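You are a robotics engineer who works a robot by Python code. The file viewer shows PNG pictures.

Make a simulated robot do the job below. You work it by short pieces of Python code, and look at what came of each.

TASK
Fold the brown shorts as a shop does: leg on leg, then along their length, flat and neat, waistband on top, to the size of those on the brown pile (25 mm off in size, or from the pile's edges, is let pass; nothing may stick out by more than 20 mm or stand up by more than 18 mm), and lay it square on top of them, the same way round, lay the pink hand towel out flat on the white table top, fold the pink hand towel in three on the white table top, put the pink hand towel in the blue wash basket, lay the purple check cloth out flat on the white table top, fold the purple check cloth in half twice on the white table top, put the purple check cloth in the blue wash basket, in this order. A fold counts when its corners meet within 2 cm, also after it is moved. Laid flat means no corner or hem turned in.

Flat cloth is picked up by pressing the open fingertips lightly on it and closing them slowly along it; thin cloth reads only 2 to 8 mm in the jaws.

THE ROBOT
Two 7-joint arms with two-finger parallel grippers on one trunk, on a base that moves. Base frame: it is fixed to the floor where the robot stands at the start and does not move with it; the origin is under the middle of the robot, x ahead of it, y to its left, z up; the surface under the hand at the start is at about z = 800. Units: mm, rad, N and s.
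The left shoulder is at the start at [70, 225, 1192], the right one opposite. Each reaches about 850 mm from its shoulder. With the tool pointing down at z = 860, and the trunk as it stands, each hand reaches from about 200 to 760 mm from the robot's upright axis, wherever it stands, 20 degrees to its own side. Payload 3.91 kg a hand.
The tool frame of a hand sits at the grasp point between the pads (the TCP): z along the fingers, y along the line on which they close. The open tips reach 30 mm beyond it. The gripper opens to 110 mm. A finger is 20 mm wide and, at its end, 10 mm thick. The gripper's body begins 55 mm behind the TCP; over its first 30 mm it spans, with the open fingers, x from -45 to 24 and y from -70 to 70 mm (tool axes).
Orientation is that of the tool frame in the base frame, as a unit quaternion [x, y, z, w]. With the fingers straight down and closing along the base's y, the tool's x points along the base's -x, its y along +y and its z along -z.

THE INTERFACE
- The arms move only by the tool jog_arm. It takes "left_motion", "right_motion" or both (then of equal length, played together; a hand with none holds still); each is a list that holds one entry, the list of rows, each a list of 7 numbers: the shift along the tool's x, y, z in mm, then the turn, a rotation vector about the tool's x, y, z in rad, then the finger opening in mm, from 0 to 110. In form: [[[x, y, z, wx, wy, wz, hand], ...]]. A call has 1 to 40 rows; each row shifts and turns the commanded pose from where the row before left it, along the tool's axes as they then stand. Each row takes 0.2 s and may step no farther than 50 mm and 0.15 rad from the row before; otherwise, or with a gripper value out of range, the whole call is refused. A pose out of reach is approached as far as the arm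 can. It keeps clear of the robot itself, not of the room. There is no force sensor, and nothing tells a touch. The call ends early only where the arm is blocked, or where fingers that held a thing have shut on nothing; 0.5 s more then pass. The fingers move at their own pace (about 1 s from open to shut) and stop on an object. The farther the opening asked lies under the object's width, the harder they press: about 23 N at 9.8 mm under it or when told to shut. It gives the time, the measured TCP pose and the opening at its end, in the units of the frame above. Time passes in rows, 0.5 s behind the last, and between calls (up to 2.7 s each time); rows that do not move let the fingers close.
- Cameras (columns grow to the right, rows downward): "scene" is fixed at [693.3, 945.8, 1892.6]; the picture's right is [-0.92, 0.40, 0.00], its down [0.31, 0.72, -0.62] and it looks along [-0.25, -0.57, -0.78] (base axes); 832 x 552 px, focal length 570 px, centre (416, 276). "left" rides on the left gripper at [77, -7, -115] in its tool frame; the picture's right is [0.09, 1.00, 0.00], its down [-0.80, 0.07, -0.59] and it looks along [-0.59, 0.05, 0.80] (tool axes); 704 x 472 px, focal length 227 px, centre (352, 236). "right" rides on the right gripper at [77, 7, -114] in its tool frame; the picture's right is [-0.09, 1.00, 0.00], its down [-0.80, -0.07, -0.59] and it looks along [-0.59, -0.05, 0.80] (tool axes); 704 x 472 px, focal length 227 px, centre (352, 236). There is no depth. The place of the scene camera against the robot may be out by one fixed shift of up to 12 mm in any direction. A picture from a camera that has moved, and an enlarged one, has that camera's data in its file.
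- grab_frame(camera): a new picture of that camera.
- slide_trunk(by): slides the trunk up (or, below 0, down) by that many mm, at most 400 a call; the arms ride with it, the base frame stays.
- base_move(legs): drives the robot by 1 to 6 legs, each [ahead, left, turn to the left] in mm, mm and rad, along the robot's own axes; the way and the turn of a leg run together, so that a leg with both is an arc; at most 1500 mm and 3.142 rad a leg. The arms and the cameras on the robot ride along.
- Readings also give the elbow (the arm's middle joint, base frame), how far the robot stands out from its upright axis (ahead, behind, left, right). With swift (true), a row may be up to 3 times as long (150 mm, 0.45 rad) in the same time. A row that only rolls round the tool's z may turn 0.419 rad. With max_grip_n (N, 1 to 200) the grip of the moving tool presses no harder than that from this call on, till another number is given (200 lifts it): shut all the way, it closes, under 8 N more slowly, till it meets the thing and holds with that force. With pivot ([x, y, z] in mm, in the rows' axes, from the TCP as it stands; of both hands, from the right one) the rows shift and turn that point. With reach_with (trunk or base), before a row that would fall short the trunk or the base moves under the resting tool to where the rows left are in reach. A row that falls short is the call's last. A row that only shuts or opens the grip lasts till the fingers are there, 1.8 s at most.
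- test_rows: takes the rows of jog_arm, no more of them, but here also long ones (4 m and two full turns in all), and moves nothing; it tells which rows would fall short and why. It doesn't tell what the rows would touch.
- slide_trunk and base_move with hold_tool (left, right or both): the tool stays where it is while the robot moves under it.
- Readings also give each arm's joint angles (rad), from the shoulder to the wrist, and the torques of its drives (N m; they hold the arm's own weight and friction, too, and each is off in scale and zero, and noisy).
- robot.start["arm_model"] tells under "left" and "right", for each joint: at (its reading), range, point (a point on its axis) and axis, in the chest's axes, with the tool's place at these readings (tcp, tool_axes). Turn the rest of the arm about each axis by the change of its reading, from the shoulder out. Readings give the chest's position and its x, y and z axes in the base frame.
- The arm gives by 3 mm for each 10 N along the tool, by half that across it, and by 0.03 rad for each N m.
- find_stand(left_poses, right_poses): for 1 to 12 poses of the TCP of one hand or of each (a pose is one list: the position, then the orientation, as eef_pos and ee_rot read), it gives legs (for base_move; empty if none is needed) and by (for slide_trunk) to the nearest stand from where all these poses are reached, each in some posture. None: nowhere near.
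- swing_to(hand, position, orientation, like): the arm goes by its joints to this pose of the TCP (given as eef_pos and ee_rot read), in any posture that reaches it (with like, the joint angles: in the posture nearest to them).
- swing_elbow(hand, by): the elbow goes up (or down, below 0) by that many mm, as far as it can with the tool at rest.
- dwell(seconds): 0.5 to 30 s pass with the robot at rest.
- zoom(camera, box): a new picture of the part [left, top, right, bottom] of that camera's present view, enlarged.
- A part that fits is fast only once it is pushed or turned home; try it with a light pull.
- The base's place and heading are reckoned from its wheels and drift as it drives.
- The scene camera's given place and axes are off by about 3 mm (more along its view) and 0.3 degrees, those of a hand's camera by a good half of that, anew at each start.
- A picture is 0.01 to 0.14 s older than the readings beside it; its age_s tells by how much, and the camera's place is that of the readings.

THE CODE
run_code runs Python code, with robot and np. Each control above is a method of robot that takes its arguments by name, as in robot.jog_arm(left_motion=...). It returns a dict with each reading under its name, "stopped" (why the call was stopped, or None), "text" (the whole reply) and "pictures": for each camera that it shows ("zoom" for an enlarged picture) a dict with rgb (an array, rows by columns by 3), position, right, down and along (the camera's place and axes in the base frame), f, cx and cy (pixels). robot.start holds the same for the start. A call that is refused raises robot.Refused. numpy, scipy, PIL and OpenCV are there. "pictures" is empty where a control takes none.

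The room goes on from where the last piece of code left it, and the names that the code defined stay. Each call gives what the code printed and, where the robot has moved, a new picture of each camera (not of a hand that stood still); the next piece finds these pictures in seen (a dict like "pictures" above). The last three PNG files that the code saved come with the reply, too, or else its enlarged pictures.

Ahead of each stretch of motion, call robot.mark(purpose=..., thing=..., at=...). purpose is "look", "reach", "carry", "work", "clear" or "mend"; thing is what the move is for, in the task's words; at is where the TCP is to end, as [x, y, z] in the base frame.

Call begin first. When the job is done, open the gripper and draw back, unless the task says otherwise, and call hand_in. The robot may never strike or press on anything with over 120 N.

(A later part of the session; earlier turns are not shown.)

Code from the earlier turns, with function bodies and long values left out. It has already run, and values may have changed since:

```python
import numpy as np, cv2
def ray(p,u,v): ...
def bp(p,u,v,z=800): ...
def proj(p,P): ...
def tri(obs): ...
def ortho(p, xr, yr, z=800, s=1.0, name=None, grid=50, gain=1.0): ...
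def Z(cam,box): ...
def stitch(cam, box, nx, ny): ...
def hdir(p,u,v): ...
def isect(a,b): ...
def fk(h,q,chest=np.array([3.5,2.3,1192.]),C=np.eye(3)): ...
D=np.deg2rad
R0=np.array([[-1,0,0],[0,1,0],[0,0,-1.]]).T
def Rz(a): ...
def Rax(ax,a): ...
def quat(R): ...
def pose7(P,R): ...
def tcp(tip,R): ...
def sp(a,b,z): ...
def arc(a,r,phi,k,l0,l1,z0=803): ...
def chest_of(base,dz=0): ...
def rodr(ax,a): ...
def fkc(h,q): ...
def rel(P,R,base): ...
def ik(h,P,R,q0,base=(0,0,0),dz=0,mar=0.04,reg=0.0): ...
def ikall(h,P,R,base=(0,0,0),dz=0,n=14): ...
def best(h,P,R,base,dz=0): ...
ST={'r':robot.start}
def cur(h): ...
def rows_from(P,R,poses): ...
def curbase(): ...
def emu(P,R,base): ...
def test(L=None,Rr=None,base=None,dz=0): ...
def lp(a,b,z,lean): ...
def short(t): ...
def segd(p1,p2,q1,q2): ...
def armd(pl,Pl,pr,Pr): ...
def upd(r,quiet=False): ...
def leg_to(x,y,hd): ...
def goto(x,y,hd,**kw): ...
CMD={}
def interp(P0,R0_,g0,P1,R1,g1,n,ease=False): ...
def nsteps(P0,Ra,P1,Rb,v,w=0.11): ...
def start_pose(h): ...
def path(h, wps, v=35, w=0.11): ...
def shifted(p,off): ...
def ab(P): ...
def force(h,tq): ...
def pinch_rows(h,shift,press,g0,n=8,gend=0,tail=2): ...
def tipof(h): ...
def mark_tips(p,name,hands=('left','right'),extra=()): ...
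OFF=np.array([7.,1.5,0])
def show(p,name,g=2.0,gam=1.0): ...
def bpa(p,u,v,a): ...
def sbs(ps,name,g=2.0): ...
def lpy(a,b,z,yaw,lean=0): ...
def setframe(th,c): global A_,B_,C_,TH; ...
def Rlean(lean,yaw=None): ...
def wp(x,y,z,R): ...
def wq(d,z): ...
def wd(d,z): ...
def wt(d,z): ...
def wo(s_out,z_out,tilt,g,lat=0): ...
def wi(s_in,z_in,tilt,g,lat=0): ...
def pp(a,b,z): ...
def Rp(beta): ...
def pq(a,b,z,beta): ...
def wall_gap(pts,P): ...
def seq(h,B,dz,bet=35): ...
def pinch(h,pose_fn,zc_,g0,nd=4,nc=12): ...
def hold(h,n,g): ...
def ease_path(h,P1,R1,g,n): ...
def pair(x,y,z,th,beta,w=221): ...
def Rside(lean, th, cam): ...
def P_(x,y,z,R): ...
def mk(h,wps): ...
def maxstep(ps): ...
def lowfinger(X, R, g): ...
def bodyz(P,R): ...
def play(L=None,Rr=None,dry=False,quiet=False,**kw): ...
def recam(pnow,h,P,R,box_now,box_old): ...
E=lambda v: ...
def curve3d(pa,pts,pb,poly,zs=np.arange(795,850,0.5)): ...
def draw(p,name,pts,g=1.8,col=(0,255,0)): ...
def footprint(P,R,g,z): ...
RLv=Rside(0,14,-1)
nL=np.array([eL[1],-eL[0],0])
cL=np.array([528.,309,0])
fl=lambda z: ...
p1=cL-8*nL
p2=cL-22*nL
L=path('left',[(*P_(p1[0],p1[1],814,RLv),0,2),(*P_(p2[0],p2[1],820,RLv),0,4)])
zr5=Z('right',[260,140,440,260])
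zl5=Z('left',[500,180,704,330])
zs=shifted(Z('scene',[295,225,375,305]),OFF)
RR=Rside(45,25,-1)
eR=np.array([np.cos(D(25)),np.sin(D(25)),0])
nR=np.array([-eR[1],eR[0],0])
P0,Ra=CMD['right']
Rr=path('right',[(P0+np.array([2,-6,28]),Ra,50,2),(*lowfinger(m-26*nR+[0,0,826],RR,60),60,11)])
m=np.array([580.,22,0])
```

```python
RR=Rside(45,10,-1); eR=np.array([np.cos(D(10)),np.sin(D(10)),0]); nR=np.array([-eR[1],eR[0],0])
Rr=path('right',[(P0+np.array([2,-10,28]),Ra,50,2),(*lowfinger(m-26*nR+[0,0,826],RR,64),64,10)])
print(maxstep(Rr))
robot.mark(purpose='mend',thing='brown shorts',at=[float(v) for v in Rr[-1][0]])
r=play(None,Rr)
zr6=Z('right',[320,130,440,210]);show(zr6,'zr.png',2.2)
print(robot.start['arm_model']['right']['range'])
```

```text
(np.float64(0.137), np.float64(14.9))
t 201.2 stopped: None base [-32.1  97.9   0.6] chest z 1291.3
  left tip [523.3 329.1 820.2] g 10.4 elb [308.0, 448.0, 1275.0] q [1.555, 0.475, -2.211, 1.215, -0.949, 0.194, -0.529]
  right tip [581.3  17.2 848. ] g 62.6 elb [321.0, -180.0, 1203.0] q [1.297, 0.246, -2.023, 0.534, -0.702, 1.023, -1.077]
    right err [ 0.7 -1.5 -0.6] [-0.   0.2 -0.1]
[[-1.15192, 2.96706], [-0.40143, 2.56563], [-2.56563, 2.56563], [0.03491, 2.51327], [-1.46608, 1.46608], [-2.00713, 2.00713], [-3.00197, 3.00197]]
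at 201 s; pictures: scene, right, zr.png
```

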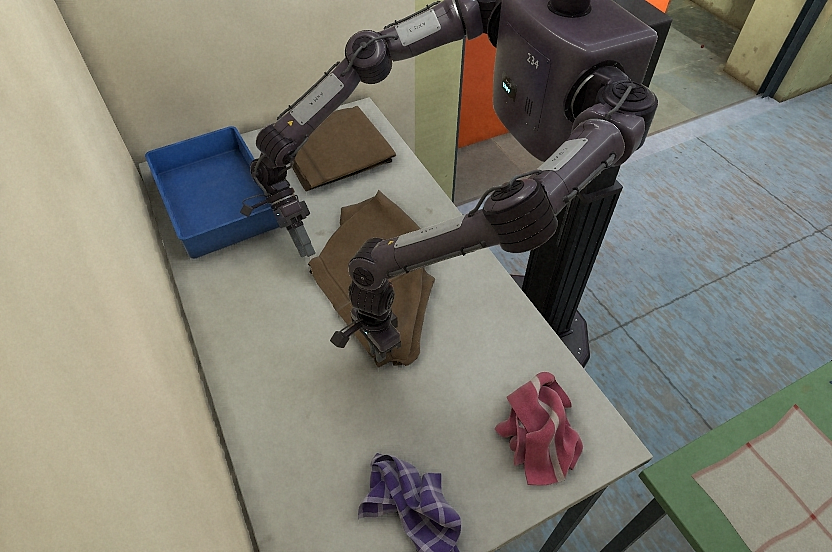

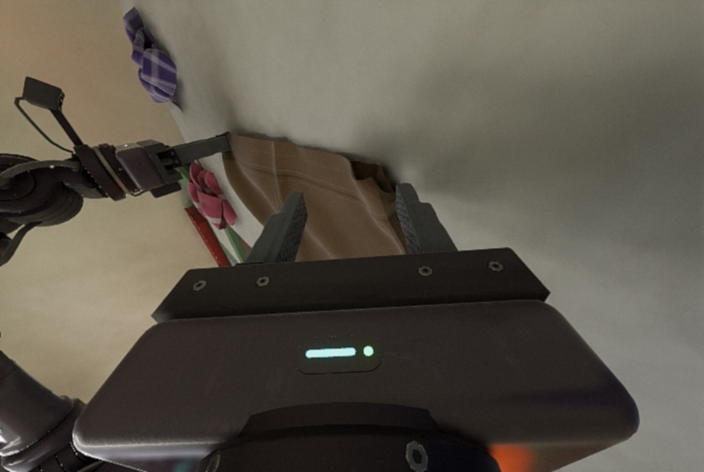

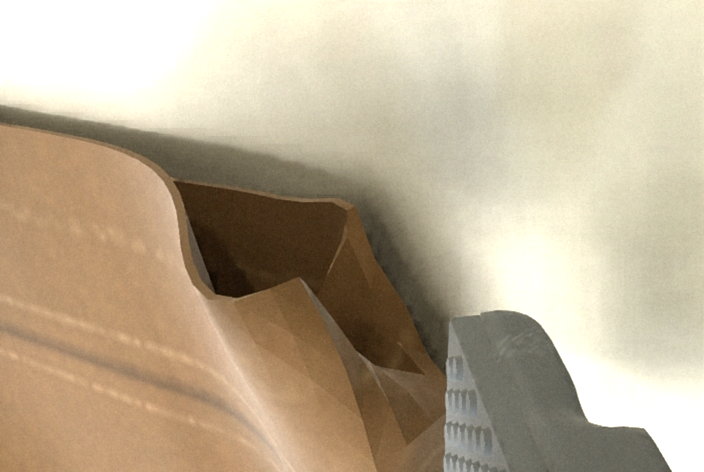

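```python
zs=shifted(Z('scene',[295,245,335,285]),OFF);show(zs,'zs.png',2.0)
for z in(804,807,810): print(z,'cp',bp(zr6,348,205,z).round(1),'piv',bp(zr6,430,365,z).round(1),'tip',bp(zr6,318,290,z).round(1))
for z in(820,825,830): print(z,'hump end',bp(zr6,303,281,z).round(1),'ridge',bp(zr6,215,297,z).round(1),'mid',bp(zr6,365,358,z-8).round(1))
print(np.array(zr6['position']))
P,R=cur('right');yd=R[:,1]*(1 if R[2,1]<0 else -1)
tipc=[P+R[:,2]*30+yd*31.3+R[:,0]*a for a in(-10,10)];print(np.round(tipc,1),[proj(zr6,t).round() for t in tipc])
```

```text
804 cp [592.2  29.9 804. ] piv [574.6  12.2 804. ] tip [577.5  33.5 804. ]
807 cp [594.   27.7 807. ] piv [576.8  10.3 807. ] tip [579.6  31.2 807. ]
810 cp [595.8  25.5 810. ] piv [579.    8.5 810. ] tip [581.7  28.9 810. ]
820 hump end [589.   23.9 820. ] ridge [579.9  39.5 820. ] mid [576.5  17.8 812. ]
825 hump end [592.5  19.9 825. ] ridge [583.8  34.9 825. ] mid [580.3  14.4 817. ]
830 hump end [596.   15.9 830. ] ridge [587.7  30.3 830. ] mid [584.1  10.9 822. ]
[676.9 -75.2 945.2]
[[575.1  -6.3 825.9]
 [594.8  -2.9 825.8]] [array([443., 486.]), array([447., 338.])]
at 201 s; pictures: zs.png
```

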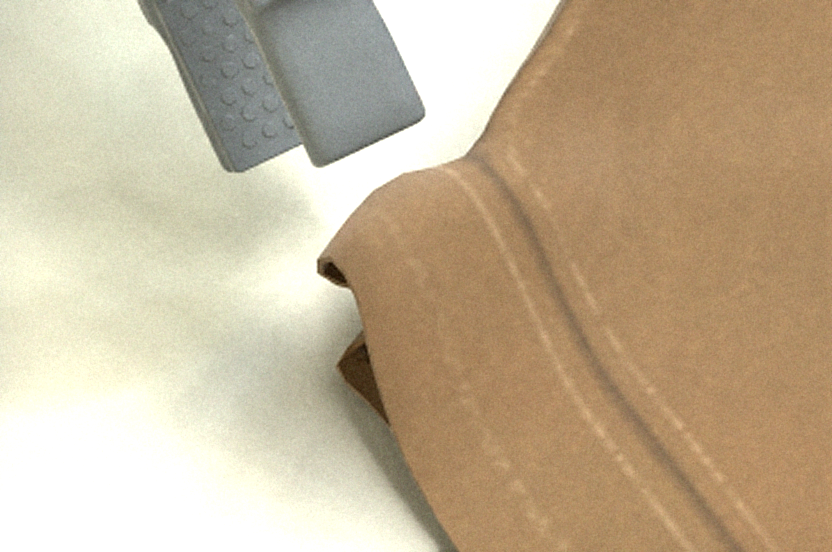

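```python
print('tip proj',[proj(zs,t).round() for t in tipc])
du=np.array([228,171])-proj(zs,tipc[1]);print(du)
zsc=dict(zs);zsc['cx']=zs['cx']+du[0];zsc['cy']=zs['cy']+du[1]
for p_ in (zs,zsc):
    print('cp',tri([(zr6,348,205),(p_,338,366)]),'hump',tri([(zr6,303,281),(p_,318,265)]))
```

```text
tip proj [array([337., 119.]), array([237., 166.])]
[-8.52  5.45]
cp (array([590.47,  30.4 , 803.31]), [np.float64(1.2), np.float64(1.2)]) hump (array([588.88,  22.4 , 821.8 ]), [np.float64(1.2), np.float64(1.2)])
cp (array([589.53,  30.33, 803.36]), [np.float64(2.1), np.float64(2.1)]) hump (array([587.92,  22.36, 821.83]), [np.float64(2.1), np.float64(2.1)])
at 201 s; pictures: none, as the robot has not moved
```

```python
def Rpitch(yaw,beta,az=0):
    # tool turned by yaw about the vertical (0: camera toward -x, closing along y), then fingers pitched by beta toward heading az
    ax=np.array([np.sin(D(az)),-np.cos(D(az)),0]); return Rax(ax,beta)@Rz(yaw)@R0
print(Rpitch(0,30)[:,2], CMD['left'][1][:,0])
print({k:v for k,v in robot.start.items() if 'trunk' in k or 'slide' in k or 'chest' in k})
for dz in (0,100,200):
  for tw in (-60,-100):
    for beta in (20,45):
        R1=Rpitch(194+tw*0.5,beta*0.4,-20);R2=Rpitch(194+tw,beta,-20)
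        ps=[(*P_(490,270,1020+dz,R1),0),(*P_(440,190,1290,R2),0)]
        print(dz,tw,beta,short(test(ps,None,dz=dz))[:170])
```

```text
[ 0.5   0.   -0.87] [0.97 0.24 0.  ]
{'trunk travel left (down, up)': [-687.0, 253.0], 'chest position': [3.5, 2.3, 1192.0], 'chest axes': [[1.0, 0.0, -0.003], [0.0, 1.0, -0.0019], [0.003, 0.0019, 1.0]]}
0 -60 20 every row is in reach
0 -60 45 every row is in reach
0 -100 20 every row is in reach
0 -100 45 every row is in reach
100 -60 20 every row is in reach
100 -60 45 every row is in reach
100 -100 20 every row is in reach
100 -100 45 every row is in reach
200 -60 20 every row is in reach
200 -60 45 every row is in reach
200 -100 20 every row is in reach
200 -100 45 every row is in reach
at 201 s; pictures: scene
```

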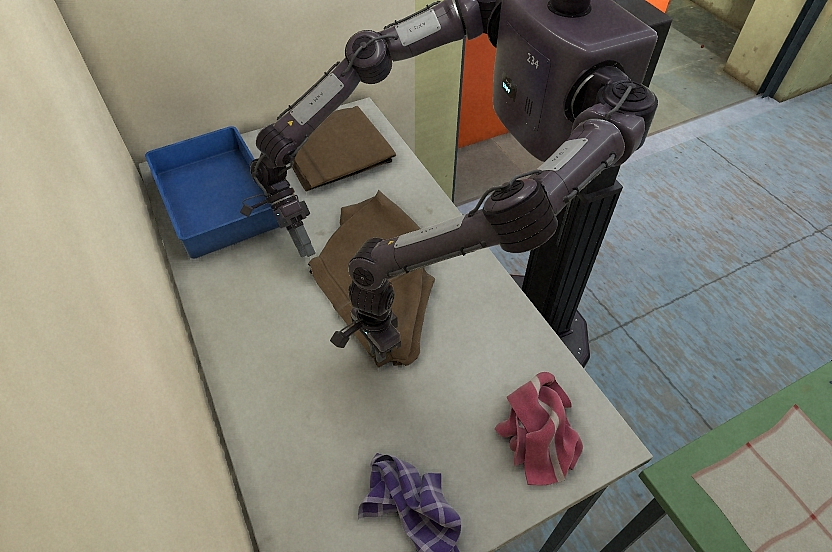

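```python
R1=Rpitch(194-12,5,-20);R2=Rpitch(194-55,20,-20);R3=Rpitch(194-95,35,-20)
L=path('left',[(*P_(515,312,900,R1),0,4),(*P_(475,235,1120,R2),0,8)])
L+=interp(L[-1][0],L[-1][1],0,*P_(440,190,1300,R3),0,9,ease=True)
RR=Rpitch(245,65,65)
Rr=path('right',[(*P_(560,-30,890,Rside(45,5,-1)),50,3)])
Rr+=interp(Rr[-1][0],Rr[-1][1],50,*P_(440,-30,960,RR),40,14,ease=True)
print(maxstep(L),maxstep(Rr),play(L,Rr+[Rr[-1]]*(len(L)-len(Rr)),dry=True))
print(min(bodyz(P,R) for P,R,g in Rr))
```

```text
(np.float64(0.103), np.float64(29.4)) (np.float64(0.121), np.float64(22.6)) every row is in reach
873.0248797164445
at 201 s; pictures: scene
```

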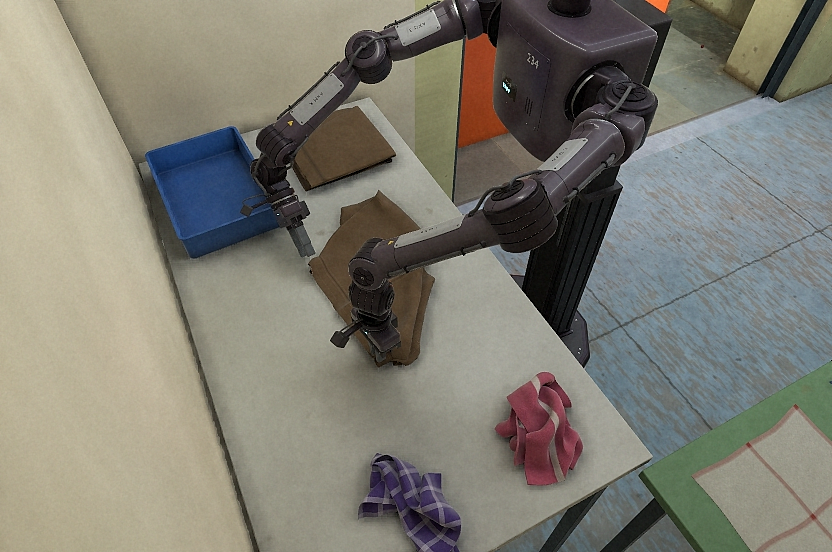

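```python
Rr=Rr[:3]; Rr+=interp(Rr[-1][0],Rr[-1][1],50,*P_(435,-60,965,RR),40,14,ease=True)
print(play(L,Rr+[Rr[-1]]*(len(L)-len(Rr)),dry=True))
robot.mark(purpose='mend',thing='brown shorts',at=[float(v) for v in L[-1][0]])
r=play(L,Rr)
```

```text
every row is in reach
t 206.5 stopped: None base [-32.1  97.9   0.6] chest z 1291.8
  left tip [ 440.   189.1 1299.8] g 8.6 elb [156.0, 508.0, 1496.0] q [2.623, 0.721, -1.847, 2.077, -1.23, 0.367, -1.527]
  right tip [435.7 -61.8 964.4] g 40.7 elb [106.0, -418.0, 1260.0] q [1.182, 1.393, -1.836, 1.963, -0.066, 0.4, -2.149]
    left err [ 0.1 -1.  -0.2] [0.  0.2 0.3]
    right err [ 0.6 -1.8 -0.6] [ 0.1  0.2 -0.2]
at 207 s; pictures: scene, right, left
```

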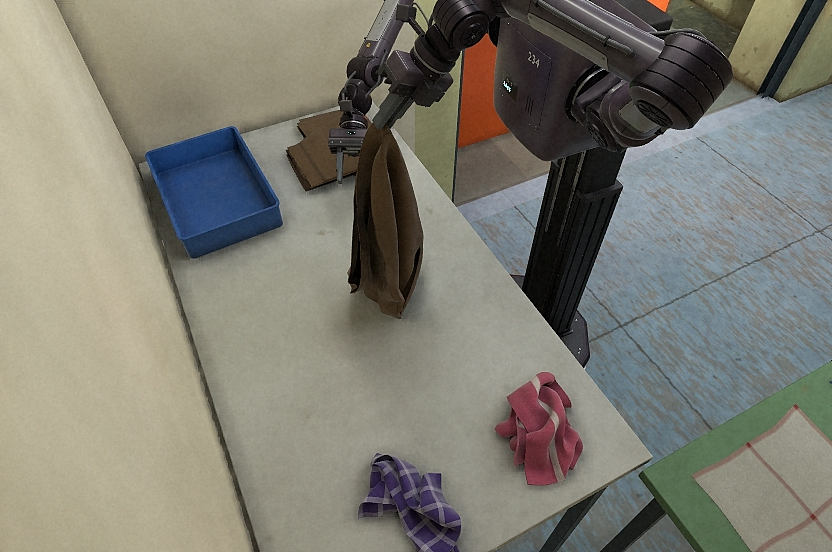

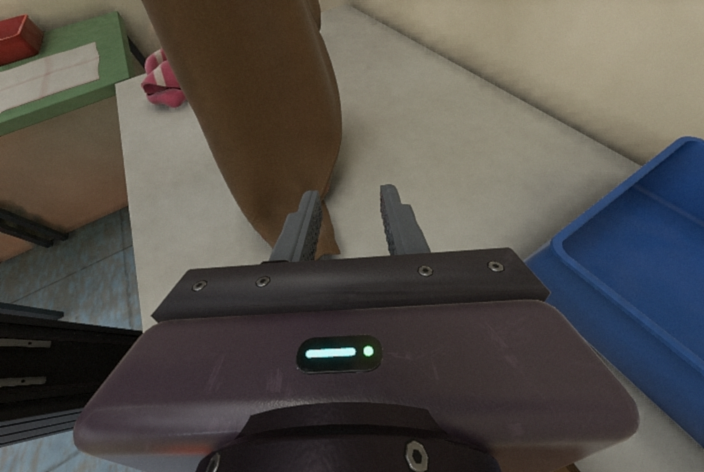

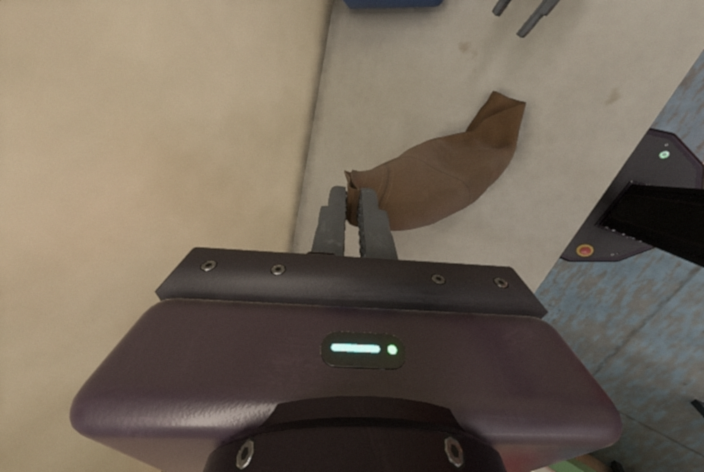

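```python
zs=shifted(Z('scene',[290,110,470,330]),OFF);show(zs,'zs.png',2.6)
zs2=shifted(Z('scene',[330,245,410,325]),OFF);show(zs2,'zs2.png',3.0)
zr=Z('right',[200,0,420,260]);show(zr,'zr.png',2.2)
```

```text
at 209 s; pictures: zs.png, zs2.png, zr.png
```

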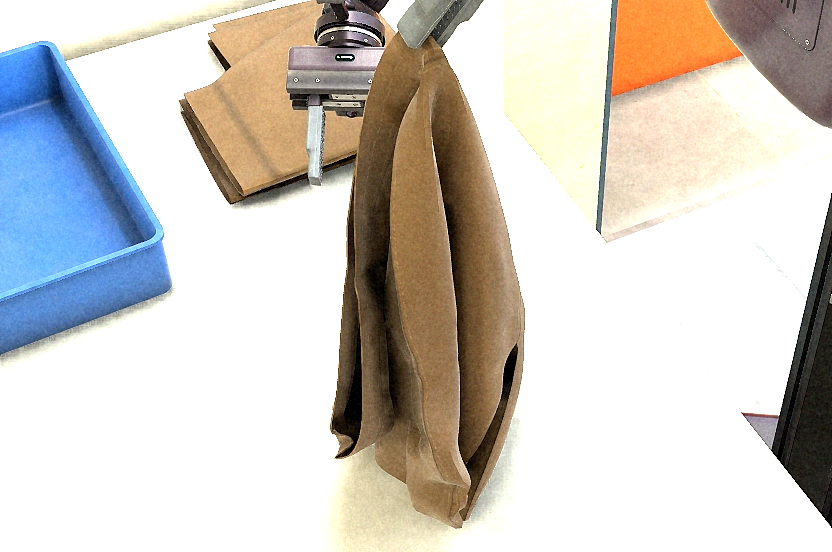

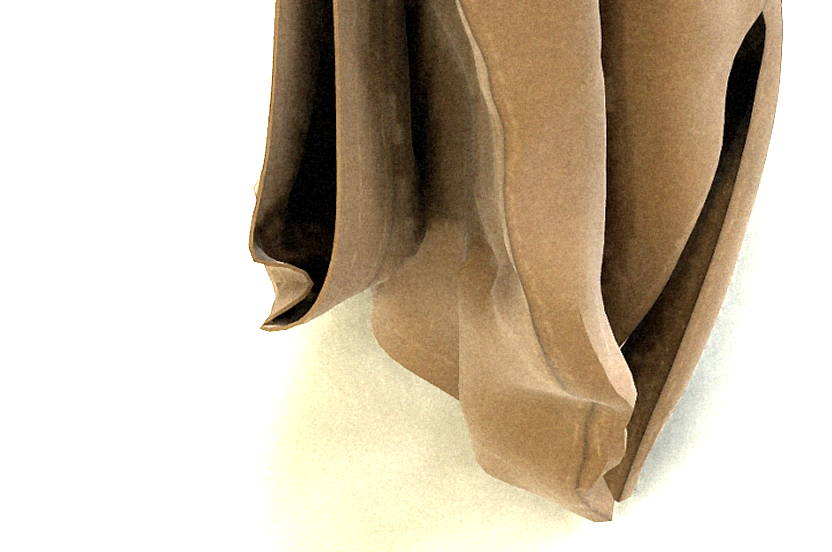

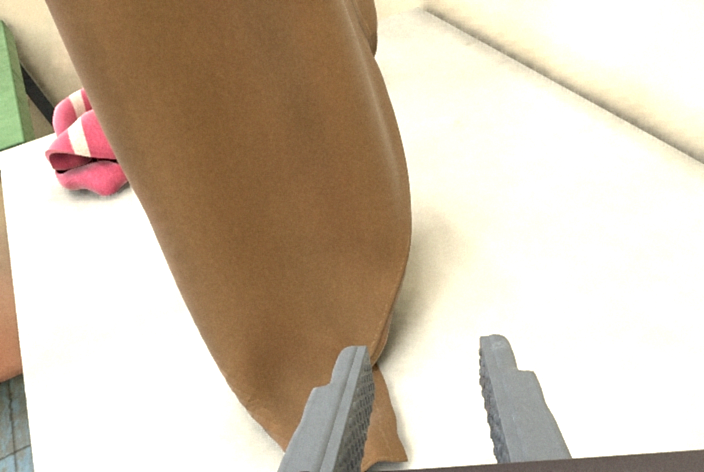

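```python
for tw in (-165,-185):
  for beta,az in ((35,-20),(50,-30),(20,0),(50,0)):
    R2=Rpitch(194+(tw-95)/2,(35+beta)/2,az);R3=Rpitch(194+tw,beta,az)
    ps=[(*P_(430,185,1340,R2),0),(*P_(420,180,1375,R3),0)]
    print(tw,beta,az,short(test(ps,None))[:200])
```

```text
-165 35 -20 every row is in reach
-165 50 -30 every row is in reach
-165 20 0 every row is in reach
-165 50 0 every row is in reach
-185 35 -20 left hand would fall short: row 2 (row 2: joint 1, 7 at its end ; short by 4.0 mm and 0.07 rad; the last pose is in reach with the trunk moved by -50.0 mm)
-185 50 -30 every row is in reach
-185 20 0 left hand would fall short: row 2 (row 2: joint 1, 7 at its end ; short by 12.0 mm and 0.244 rad; another posture of the arm reaches the last pose)
-185 50 0 every row is in reach
at 209 s; pictures: scene
```

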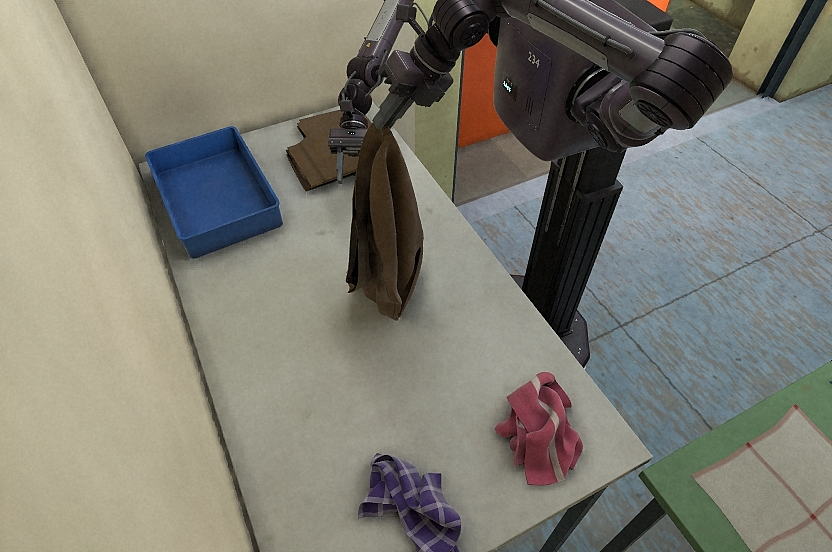

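```python
R2=Rpitch(194-130,38,-38);R3=Rpitch(194-168,42,-52)
print(short(test([(*P_(440,185,1345,R2),0),(*P_(440,180,1372,R3),0)],None)))
robot.mark(purpose='mend',thing='brown shorts',at=[440.,180.,1545.])
r=upd(robot.slide_trunk(by=150)); CMD.clear()
L=path('left',[(*P_(440,185,1500,R2),0,6),(*P_(440,180,1522,R3),0,7)])
print(play(L,None,dry=True))
```

```text
every row is in reach
t 211.1 stopped: None base [-32.1  97.9   0.6] chest z 1441.4
  left tip [ 440.9  189.2 1449.2] g 8.6 elb [156.0, 508.0, 1646.0] q [2.623, 0.723, -1.848, 2.077, -1.23, 0.368, -1.527]
  right tip [ 435.4  -61.7 1113.7] g 40.7 elb [106.0, -418.0, 1411.0] q [1.203, 1.395, -1.861, 1.967, -0.059, 0.4, -2.147]
every row is in reach
at 211 s; pictures: scene, right, left
```

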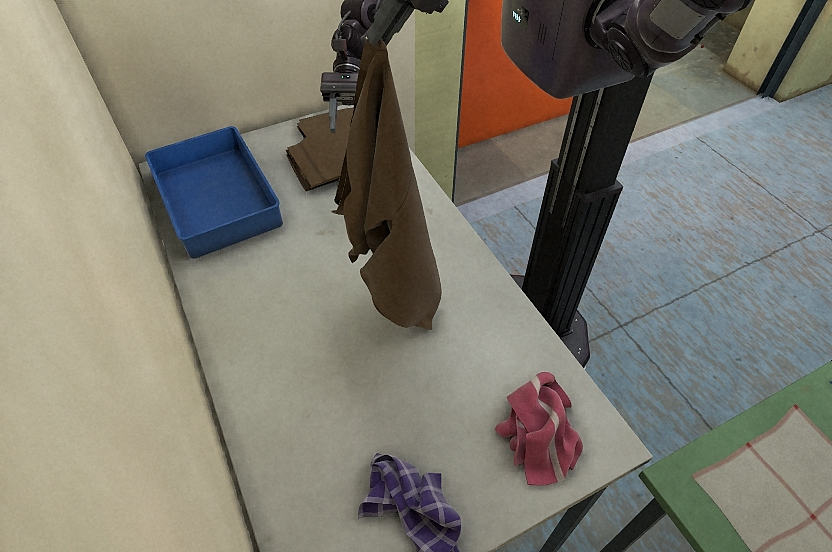

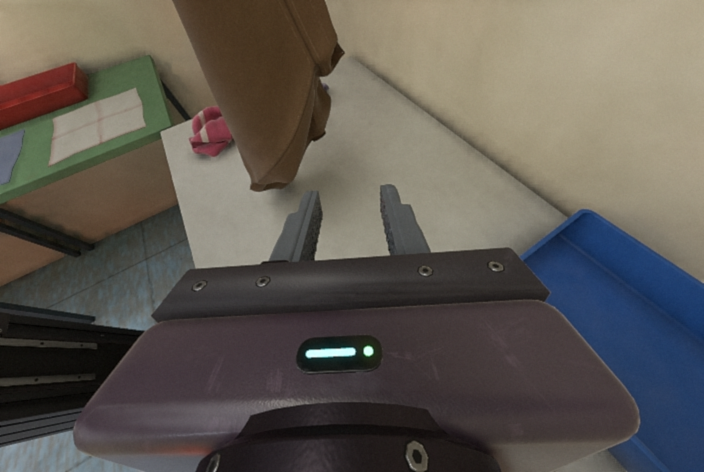

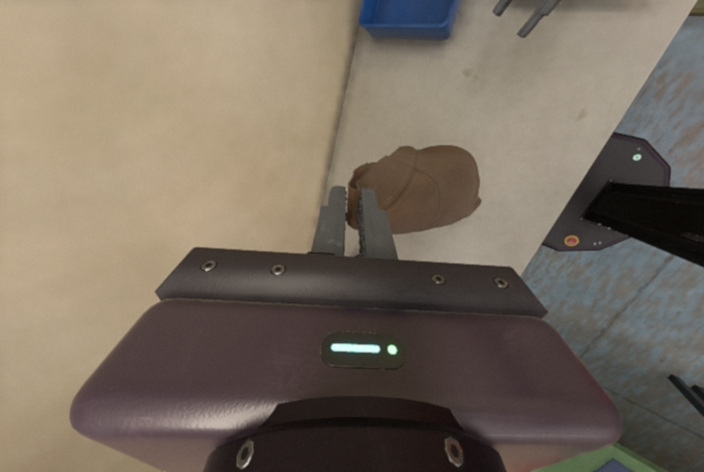

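```python
R3=Rpitch(194-172,42,-55)
L=ease_path('left',*P_(440,175,1470,R3),0,14)
print(maxstep(L),play(L,None,dry=True))
robot.mark(purpose='mend',thing='brown shorts',at=[float(v) for v in L[-1][0]])
r=play(L,None)
q=robot.grab_frame(camera='right')['pictures']['right'];show(q,'r.png',1.6)
```

```text
(np.float64(0.114), np.float64(1.7)) every row is in reach
t 217.5 stopped: None base [-32.1  97.9   0.6] chest z 1442.2
  left tip [ 439.1  175.6 1471.2] g 4.0 elb [139.0, 557.0, 1600.0] q [2.583, 0.951, -1.908, 2.04, -0.935, 0.553, -2.892]
  right tip [ 435.1  -61.7 1114.5] g 40.7 elb [106.0, -418.0, 1411.0] q [1.203, 1.395, -1.861, 1.965, -0.059, 0.4, -2.147]
    left err [-1.   0.7  1.1] [-0.  -0.2 -0.2]
at 218 s; pictures: scene, left, r.png
```

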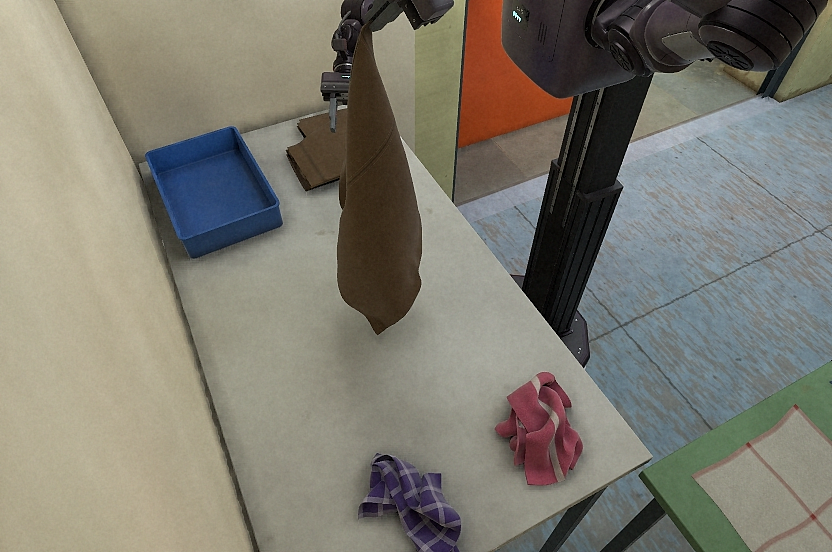

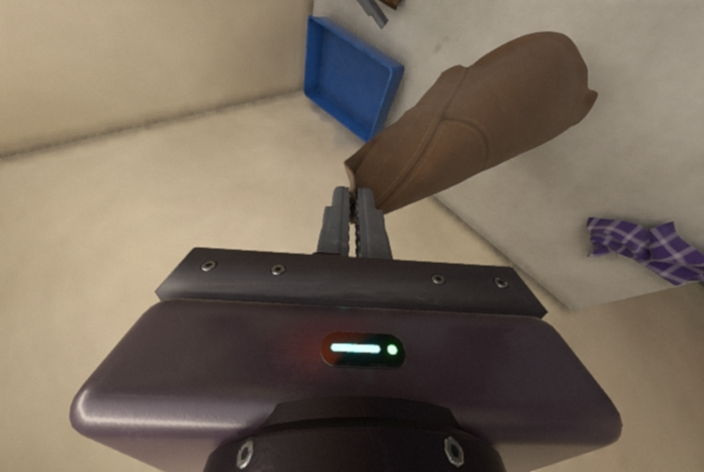

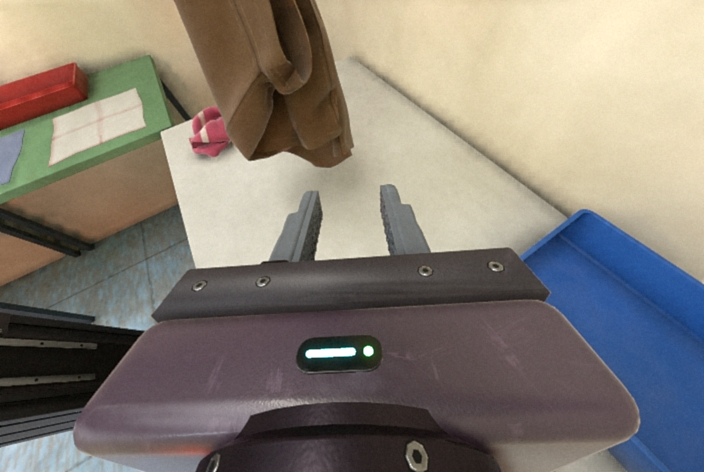

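```python
zrA=Z('right',[225,20,345,120]);show(zrA,'zr.png',2.6)
q=robot.grab_frame(camera='right')['pictures']['right'];show(q,'r.png',1.6)
```

```text
at 221 s; pictures: zr.png, r.png
```

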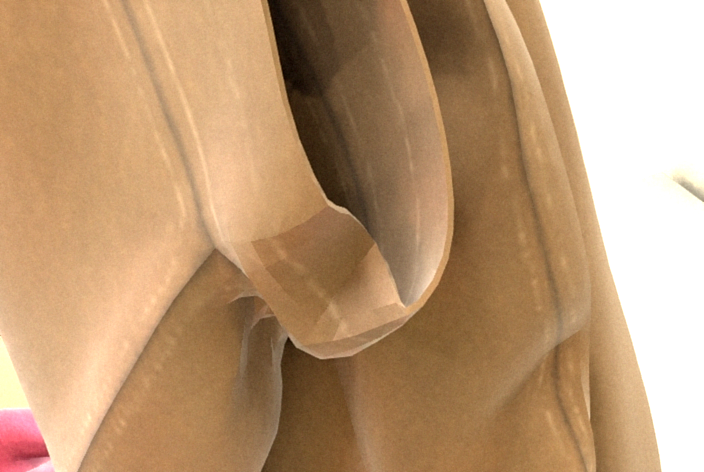

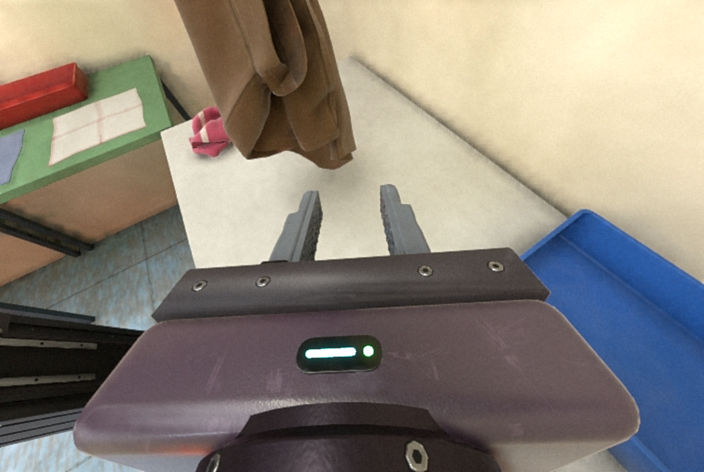

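```python
for z in (1110,1130,1150,1170): print(z,bp(zrA,375,245,z).round(), bp(zrA,330,205,z).round(), bp(zrA,405,308,z-5).round())
ql=robot.grab_frame(camera='left')['pictures']['left'];qs=shifted(robot.grab_frame(camera='scene')['pictures']['scene'],OFF)
draw(ql,'l.png',[bp(zrA,375,245,z) for z in (1110,1130,1150,1170)],1.5)
draw(qs,'s.png',[bp(zrA,375,245,z) for z in (1110,1130,1150,1170)],1.5)
X=bp(zrA,375,245,1135)
for hd in (100,115,130):
    R_=Rpitch(180+hd,82,hd);d=R_[:,2]
    print(hd,short(test(None,[(*P_(*(X-80*d),R_),40),(*P_(*(X+20*d),R_),40)])))
```

```text
1110 [ 462.  148. 1110.] [ 459.  174. 1110.] [ 461.  126. 1105.]
1130 [ 453.  103. 1130.] [ 451.  126. 1130.] [ 452.   86. 1125.]
1150 [ 444.   59. 1150.] [ 442.   77. 1150.] [ 444.   46. 1145.]
1170 [ 435.   14. 1170.] [ 433.   29. 1170.] [ 435.    7. 1165.]
100 every row is in reach
115 every row is in reach
130 every row is in reach
at 222 s; pictures: scene, l.png, s.png
```

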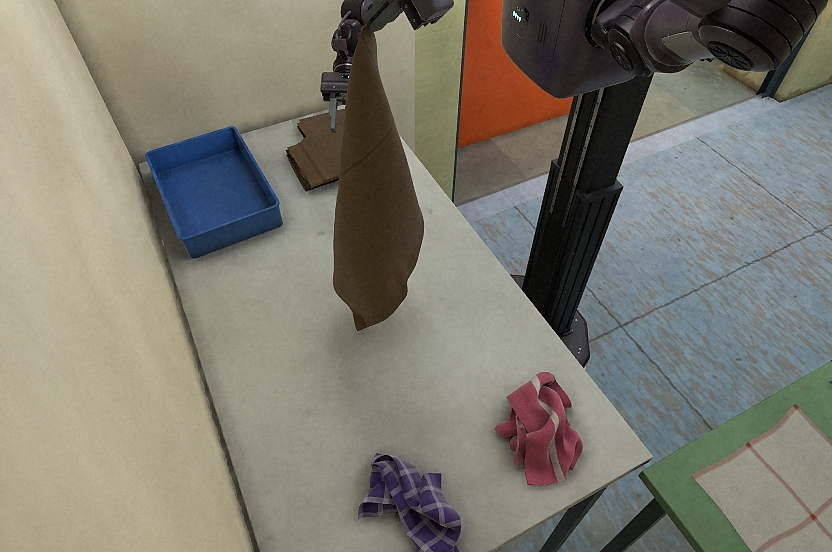

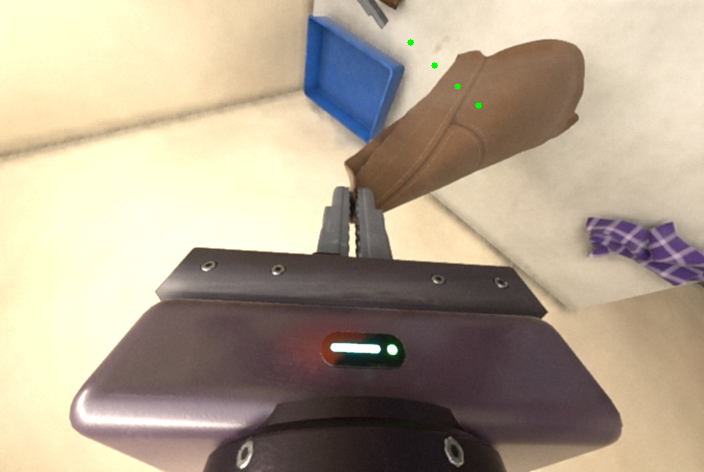

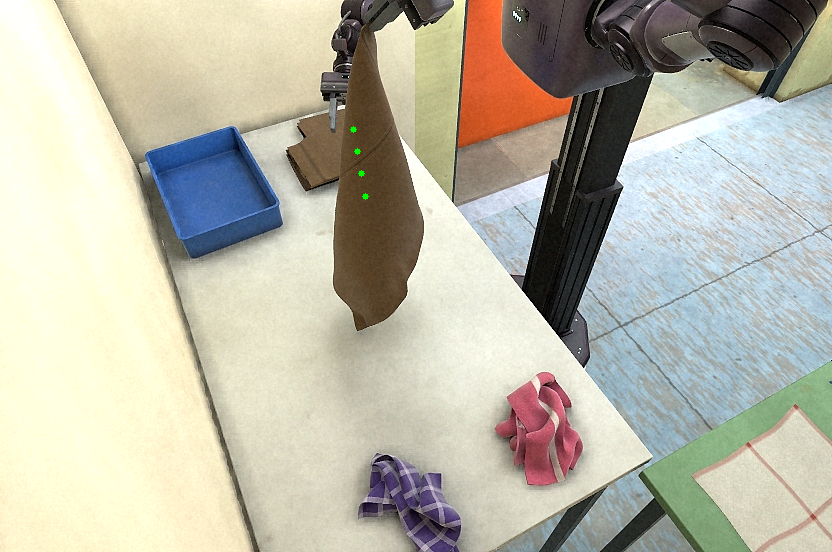

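```python
RR=Rpitch(180+108,80,108)
Rr=ease_path('right',*P_(478,-5,1150,RR),44,10)
print(maxstep(Rr),play(None,Rr,dry=True))
robot.mark(purpose='reach',thing='brown shorts',at=[float(v) for v in Rr[-1][0]])
r=play(None,Rr)
q0=robot.grab_frame(camera='right')['pictures']['right']
```

```text
(np.float64(0.099), np.float64(10.9)) every row is in reach
t 225.4 stopped: None base [-32.1  97.9   0.6] chest z 1442.2
  left tip [ 439.2  176.3 1470.5] g 4.0 elb [139.0, 558.0, 1599.0] q [2.585, 0.955, -1.906, 2.046, -0.935, 0.552, -2.889]
  right tip [ 478.4   -4.5 1149.1] g 43.6 elb [261.0, -322.0, 1386.0] q [1.353, 0.775, -1.927, 1.196, -0.239, 1.361, -2.33]
    right err [ 0.5  0.5 -0.8] [-0.1 -0.   0.1]
at 226 s; pictures: scene, right
```

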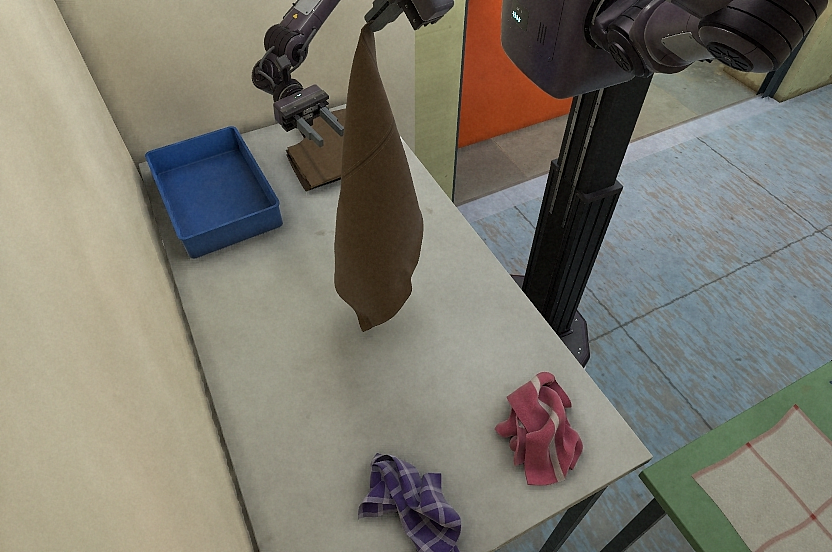

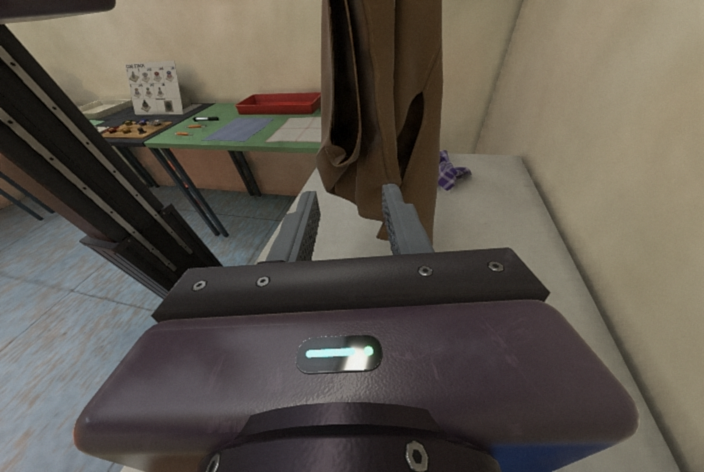

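```python
def track(cam,box,n=6):
    ref=None;out=[]
    for i in range(n):
        r=robot.zoom(camera=cam,box=box);z=r['pictures']['zoom'];g=cv2.cvtColor(z['rgb'],cv2.COLOR_RGB2GRAY).astype(np.float32)
        if ref is None: ref=g;H,W=g.shape;T=g[H//2-70:H//2+70,W//2-90:W//2+90]
        m=cv2.matchTemplate(g,T,cv2.TM_CCOEFF_NORMED);_,mx,_,loc=cv2.minMaxLoc(m)
        out.append((r.get('clock'),loc[0]-(W//2-90),loc[1]-(H//2-70),round(mx,2)))
    return z,out
zrB,o=track('right',[283,110,403,190],8);print(o)
show(zrB,'zr.png',2.8)
```

```text
[(None, 0, 0, 1.0), (None, 0, 0, 1.0), (None, 0, 0, 1.0), (None, 0, 0, 1.0), (None, 0, 0, 1.0), (None, 0, 0, 1.0), (None, 0, 0, 1.0), (None, 0, 0, 1.0)]
at 226 s; pictures: zr.png
```

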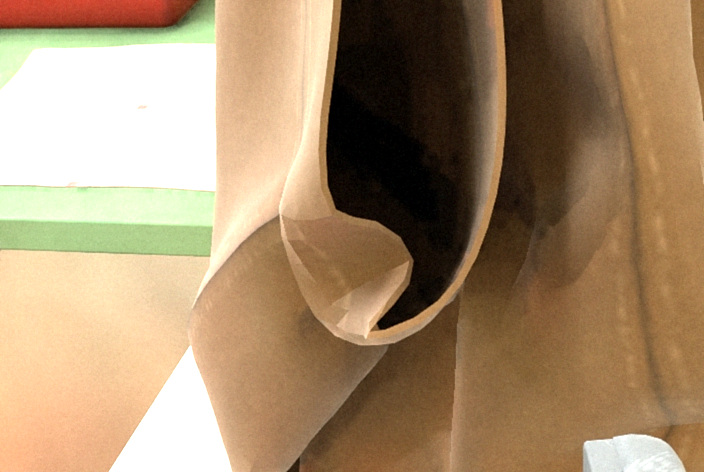

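```python
def shift_of(a,b,c=(370,270),w=(110,80)):
    ga=cv2.cvtColor(a['rgb'],cv2.COLOR_RGB2GRAY).astype(np.float32);gb=cv2.cvtColor(b['rgb'],cv2.COLOR_RGB2GRAY).astype(np.float32)
    T=ga[c[1]-w[1]:c[1]+w[1],c[0]-w[0]:c[0]+w[0]]
    m=cv2.matchTemplate(gb,T,cv2.TM_CCOEFF_NORMED);_,mx,_,loc=cv2.minMaxLoc(m)
    return loc[0]-(c[0]-w[0]),loc[1]-(c[1]-w[1]),round(mx,2)
for i in range(4):
    upd(robot.dwell(seconds=0.5),True);z=Z('right',[283,110,403,190]);print(ST['r']['clock'],shift_of(zrB,z))
zrB2=z;show(z,'zr.png',2.8)
zlB=Z('left',[420,20,520,110]);show(zlB,'zl.png',1.8)
```

```text
226.9 (-27, -3, 0.94)
227.7 (-72, -13, 0.85)
228.3 (-77, -14, 0.85)
228.8 (-54, -8, 0.88)
at 229 s; pictures: scene, zr.png, zl.png
```

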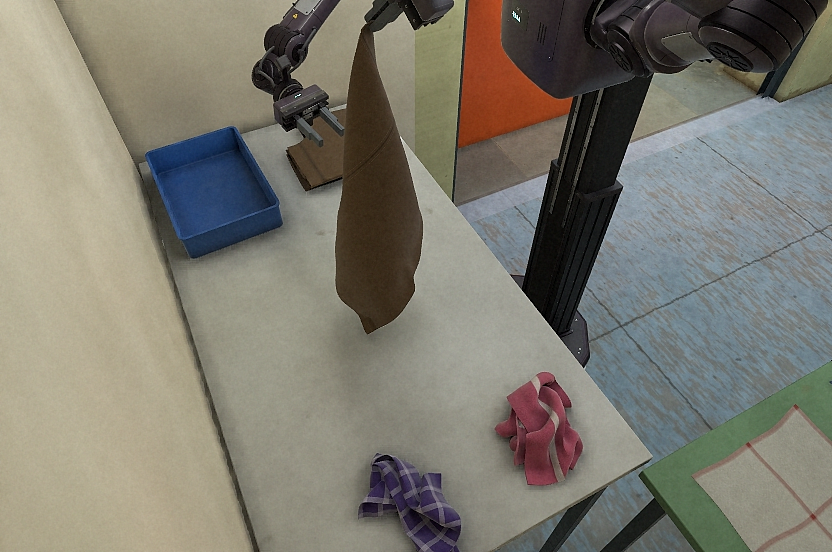

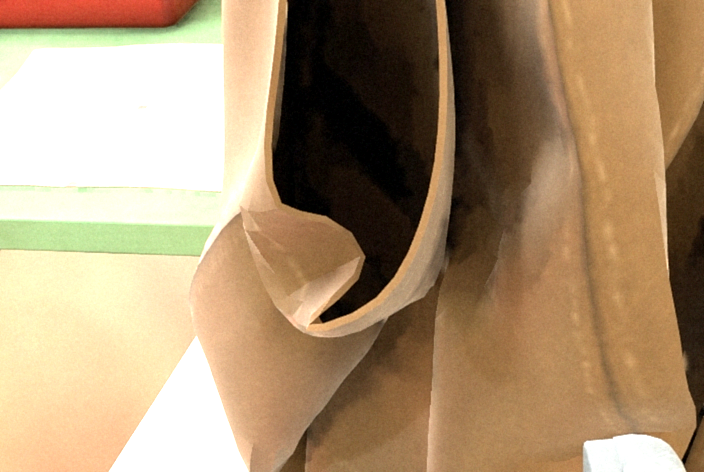

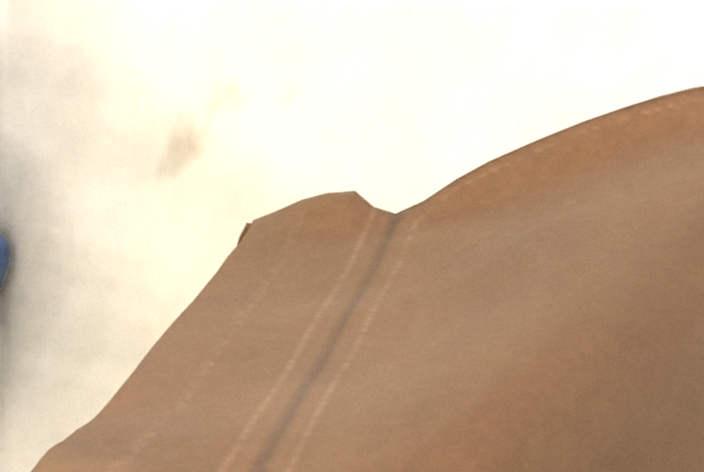

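```python
upd(robot.dwell(seconds=9),True)
for i in range(4):
    upd(robot.dwell(seconds=0.8),True);z=Z('right',[283,110,403,190]);print(ST['r']['clock'],shift_of(zrB,z))
zrB2=z;show(z,'zr.png',2.8)
zlB=Z('left',[420,20,520,110]);show(zlB,'zl.png',1.8)
```

```text
240.9 (-42, -6, 0.9)
241.7 (-27, -3, 0.93)
242.5 (-31, -4, 0.93)
243.3 (-42, -6, 0.9)
at 243 s; pictures: scene, zr.png, zl.png
```

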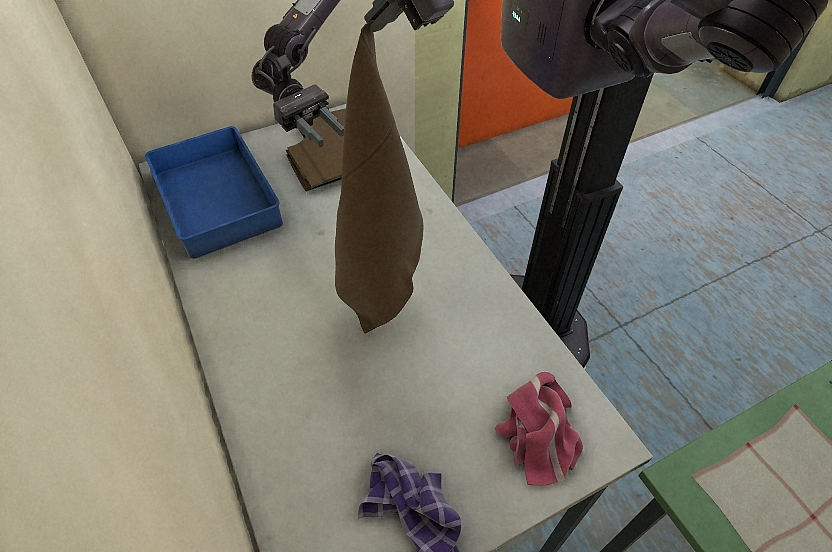

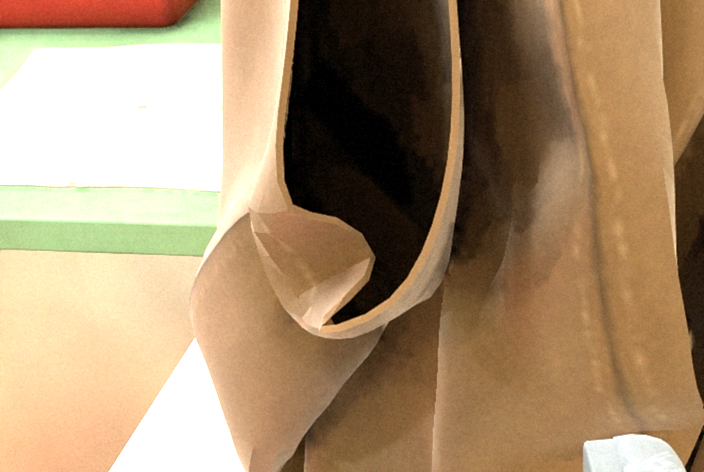

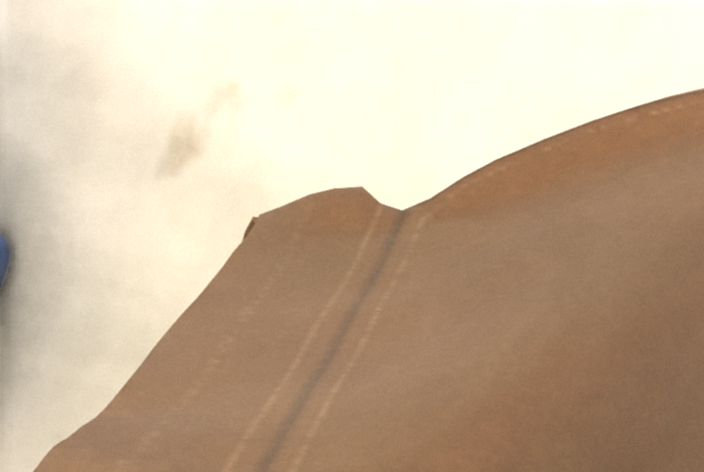

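```python
A,e1=tri([(zrB2,291,206),(zlB,258,217)]);B,e2=tri([(zrB2,250,208),(zlB,402,210)]);B2,e3=tri([(zrB2,255,222),(zlB,360,188)])
print('hump end',A.round(1),e1,'base',B.round(1),e2,'nose',B2.round(1),e3)
print('front corner',tri([(zrB2,322,330),(zlB,253,217)]))
def on_plane(p,u,v,X0,n):
    o,d=ray(p,u,v);return o+d*((X0-o)@n)/(d@n)
dd=np.array([np.cos(D(110)),np.sin(D(110)),0])
for n,(u,v) in dict(apex=(373,257),front=(322,330),backup=(288,100),frontup=(457,100),frontmid=(447,200),frontlow=(405,295),backtop=(296,5),fronttop=(453,5)).items():
    print(n,on_plane(zrB2,u,v,A,dd).round(1))
print(np.array(zrB2['position']))
# top edge of the back layer higher up
zl_e=[(245,235),(200,295),(150,355),(100,412),(50,452)]
qr=robot.grab_frame(camera='right')['pictures']['right']
zrW=Z('right',[270,0,420,190]);show(zrW,'zr.png',2.4)
```

```text
hump end [ 429.9   81.  1148.6] [np.float64(2.4), np.float64(2.4)] base [ 410.6  110.3 1134.2] [np.float64(0.3), np.float64(0.3)] nose [ 414.1   98.5 1136.5] [np.float64(2.3), np.float64(2.3)]
front corner (array([ 435.63,   73.45, 1129.7 ]), [np.float64(2.4), np.float64(2.4)])
apex [ 444.5   86.3 1138.2]
front [ 434.2   82.6 1125.1]
backup [ 434.1   82.6 1166.5]
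frontup [ 460.    92.  1163.6]
frontmid [ 457.5   91.1 1147.1]
frontlow [ 449.2   88.1 1130.3]
backtop [ 437.2   83.7 1180.4]
fronttop [ 460.2   92.  1177.9]
[ 525.7 -125.1 1250.3]
at 243 s; pictures: zr.png
```

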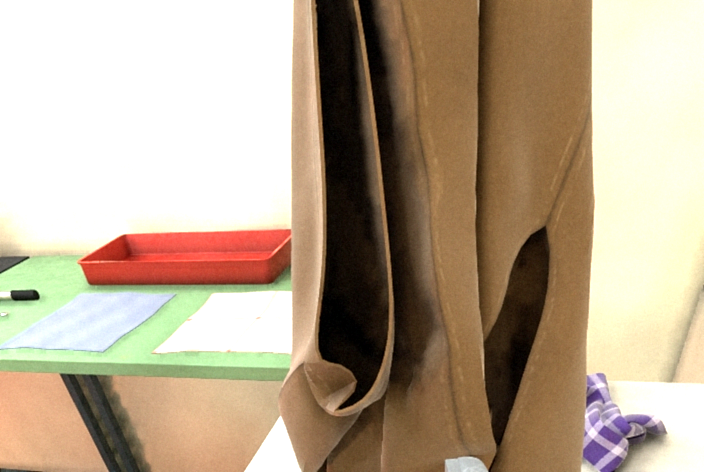

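```python
RR=Rpitch(180+116,78,116);dR=RR[:,2];G=44
def onefinger(X,R,g,s=1): return tcp(np.array(X,float)-s*R[:,1]*(g/2+5),R),R
Ein=np.array([447,87.3,1168.])
Rr=ease_path('right',*onefinger(Ein-14*dR,RR,G),G,6)
print(maxstep(Rr),play(None,Rr,dry=True))
robot.mark(purpose='mend',thing='brown shorts',at=[float(v) for v in Rr[-1][0]])
r=play(None,Rr)
zrC=Z('right',[310,120,460,240]);show(zrC,'zr.png',2.6)
zlC=Z('left',[390,10,510,110]);show(zlC,'zl.png',1.8)
```

```text
(np.float64(0.029), np.float64(17.6)) every row is in reach
t 245.0 stopped: None base [-32.1  97.9   0.6] chest z 1442.2
  left tip [ 439.3  176.7 1470.4] g 4.0 elb [139.0, 558.0, 1599.0] q [2.585, 0.955, -1.906, 2.046, -0.935, 0.552, -2.889]
  right tip [ 429.1   64.2 1169.7] g 43.6 elb [273.0, -312.0, 1404.9] q [1.447, 0.731, -1.972, 1.405, -0.272, 1.241, -2.318]
    right err [ 0.4  1.1 -1.1] [-0.1 -0.1  0.1]
at 245 s; pictures: scene, right, zr.png, zl.png
```

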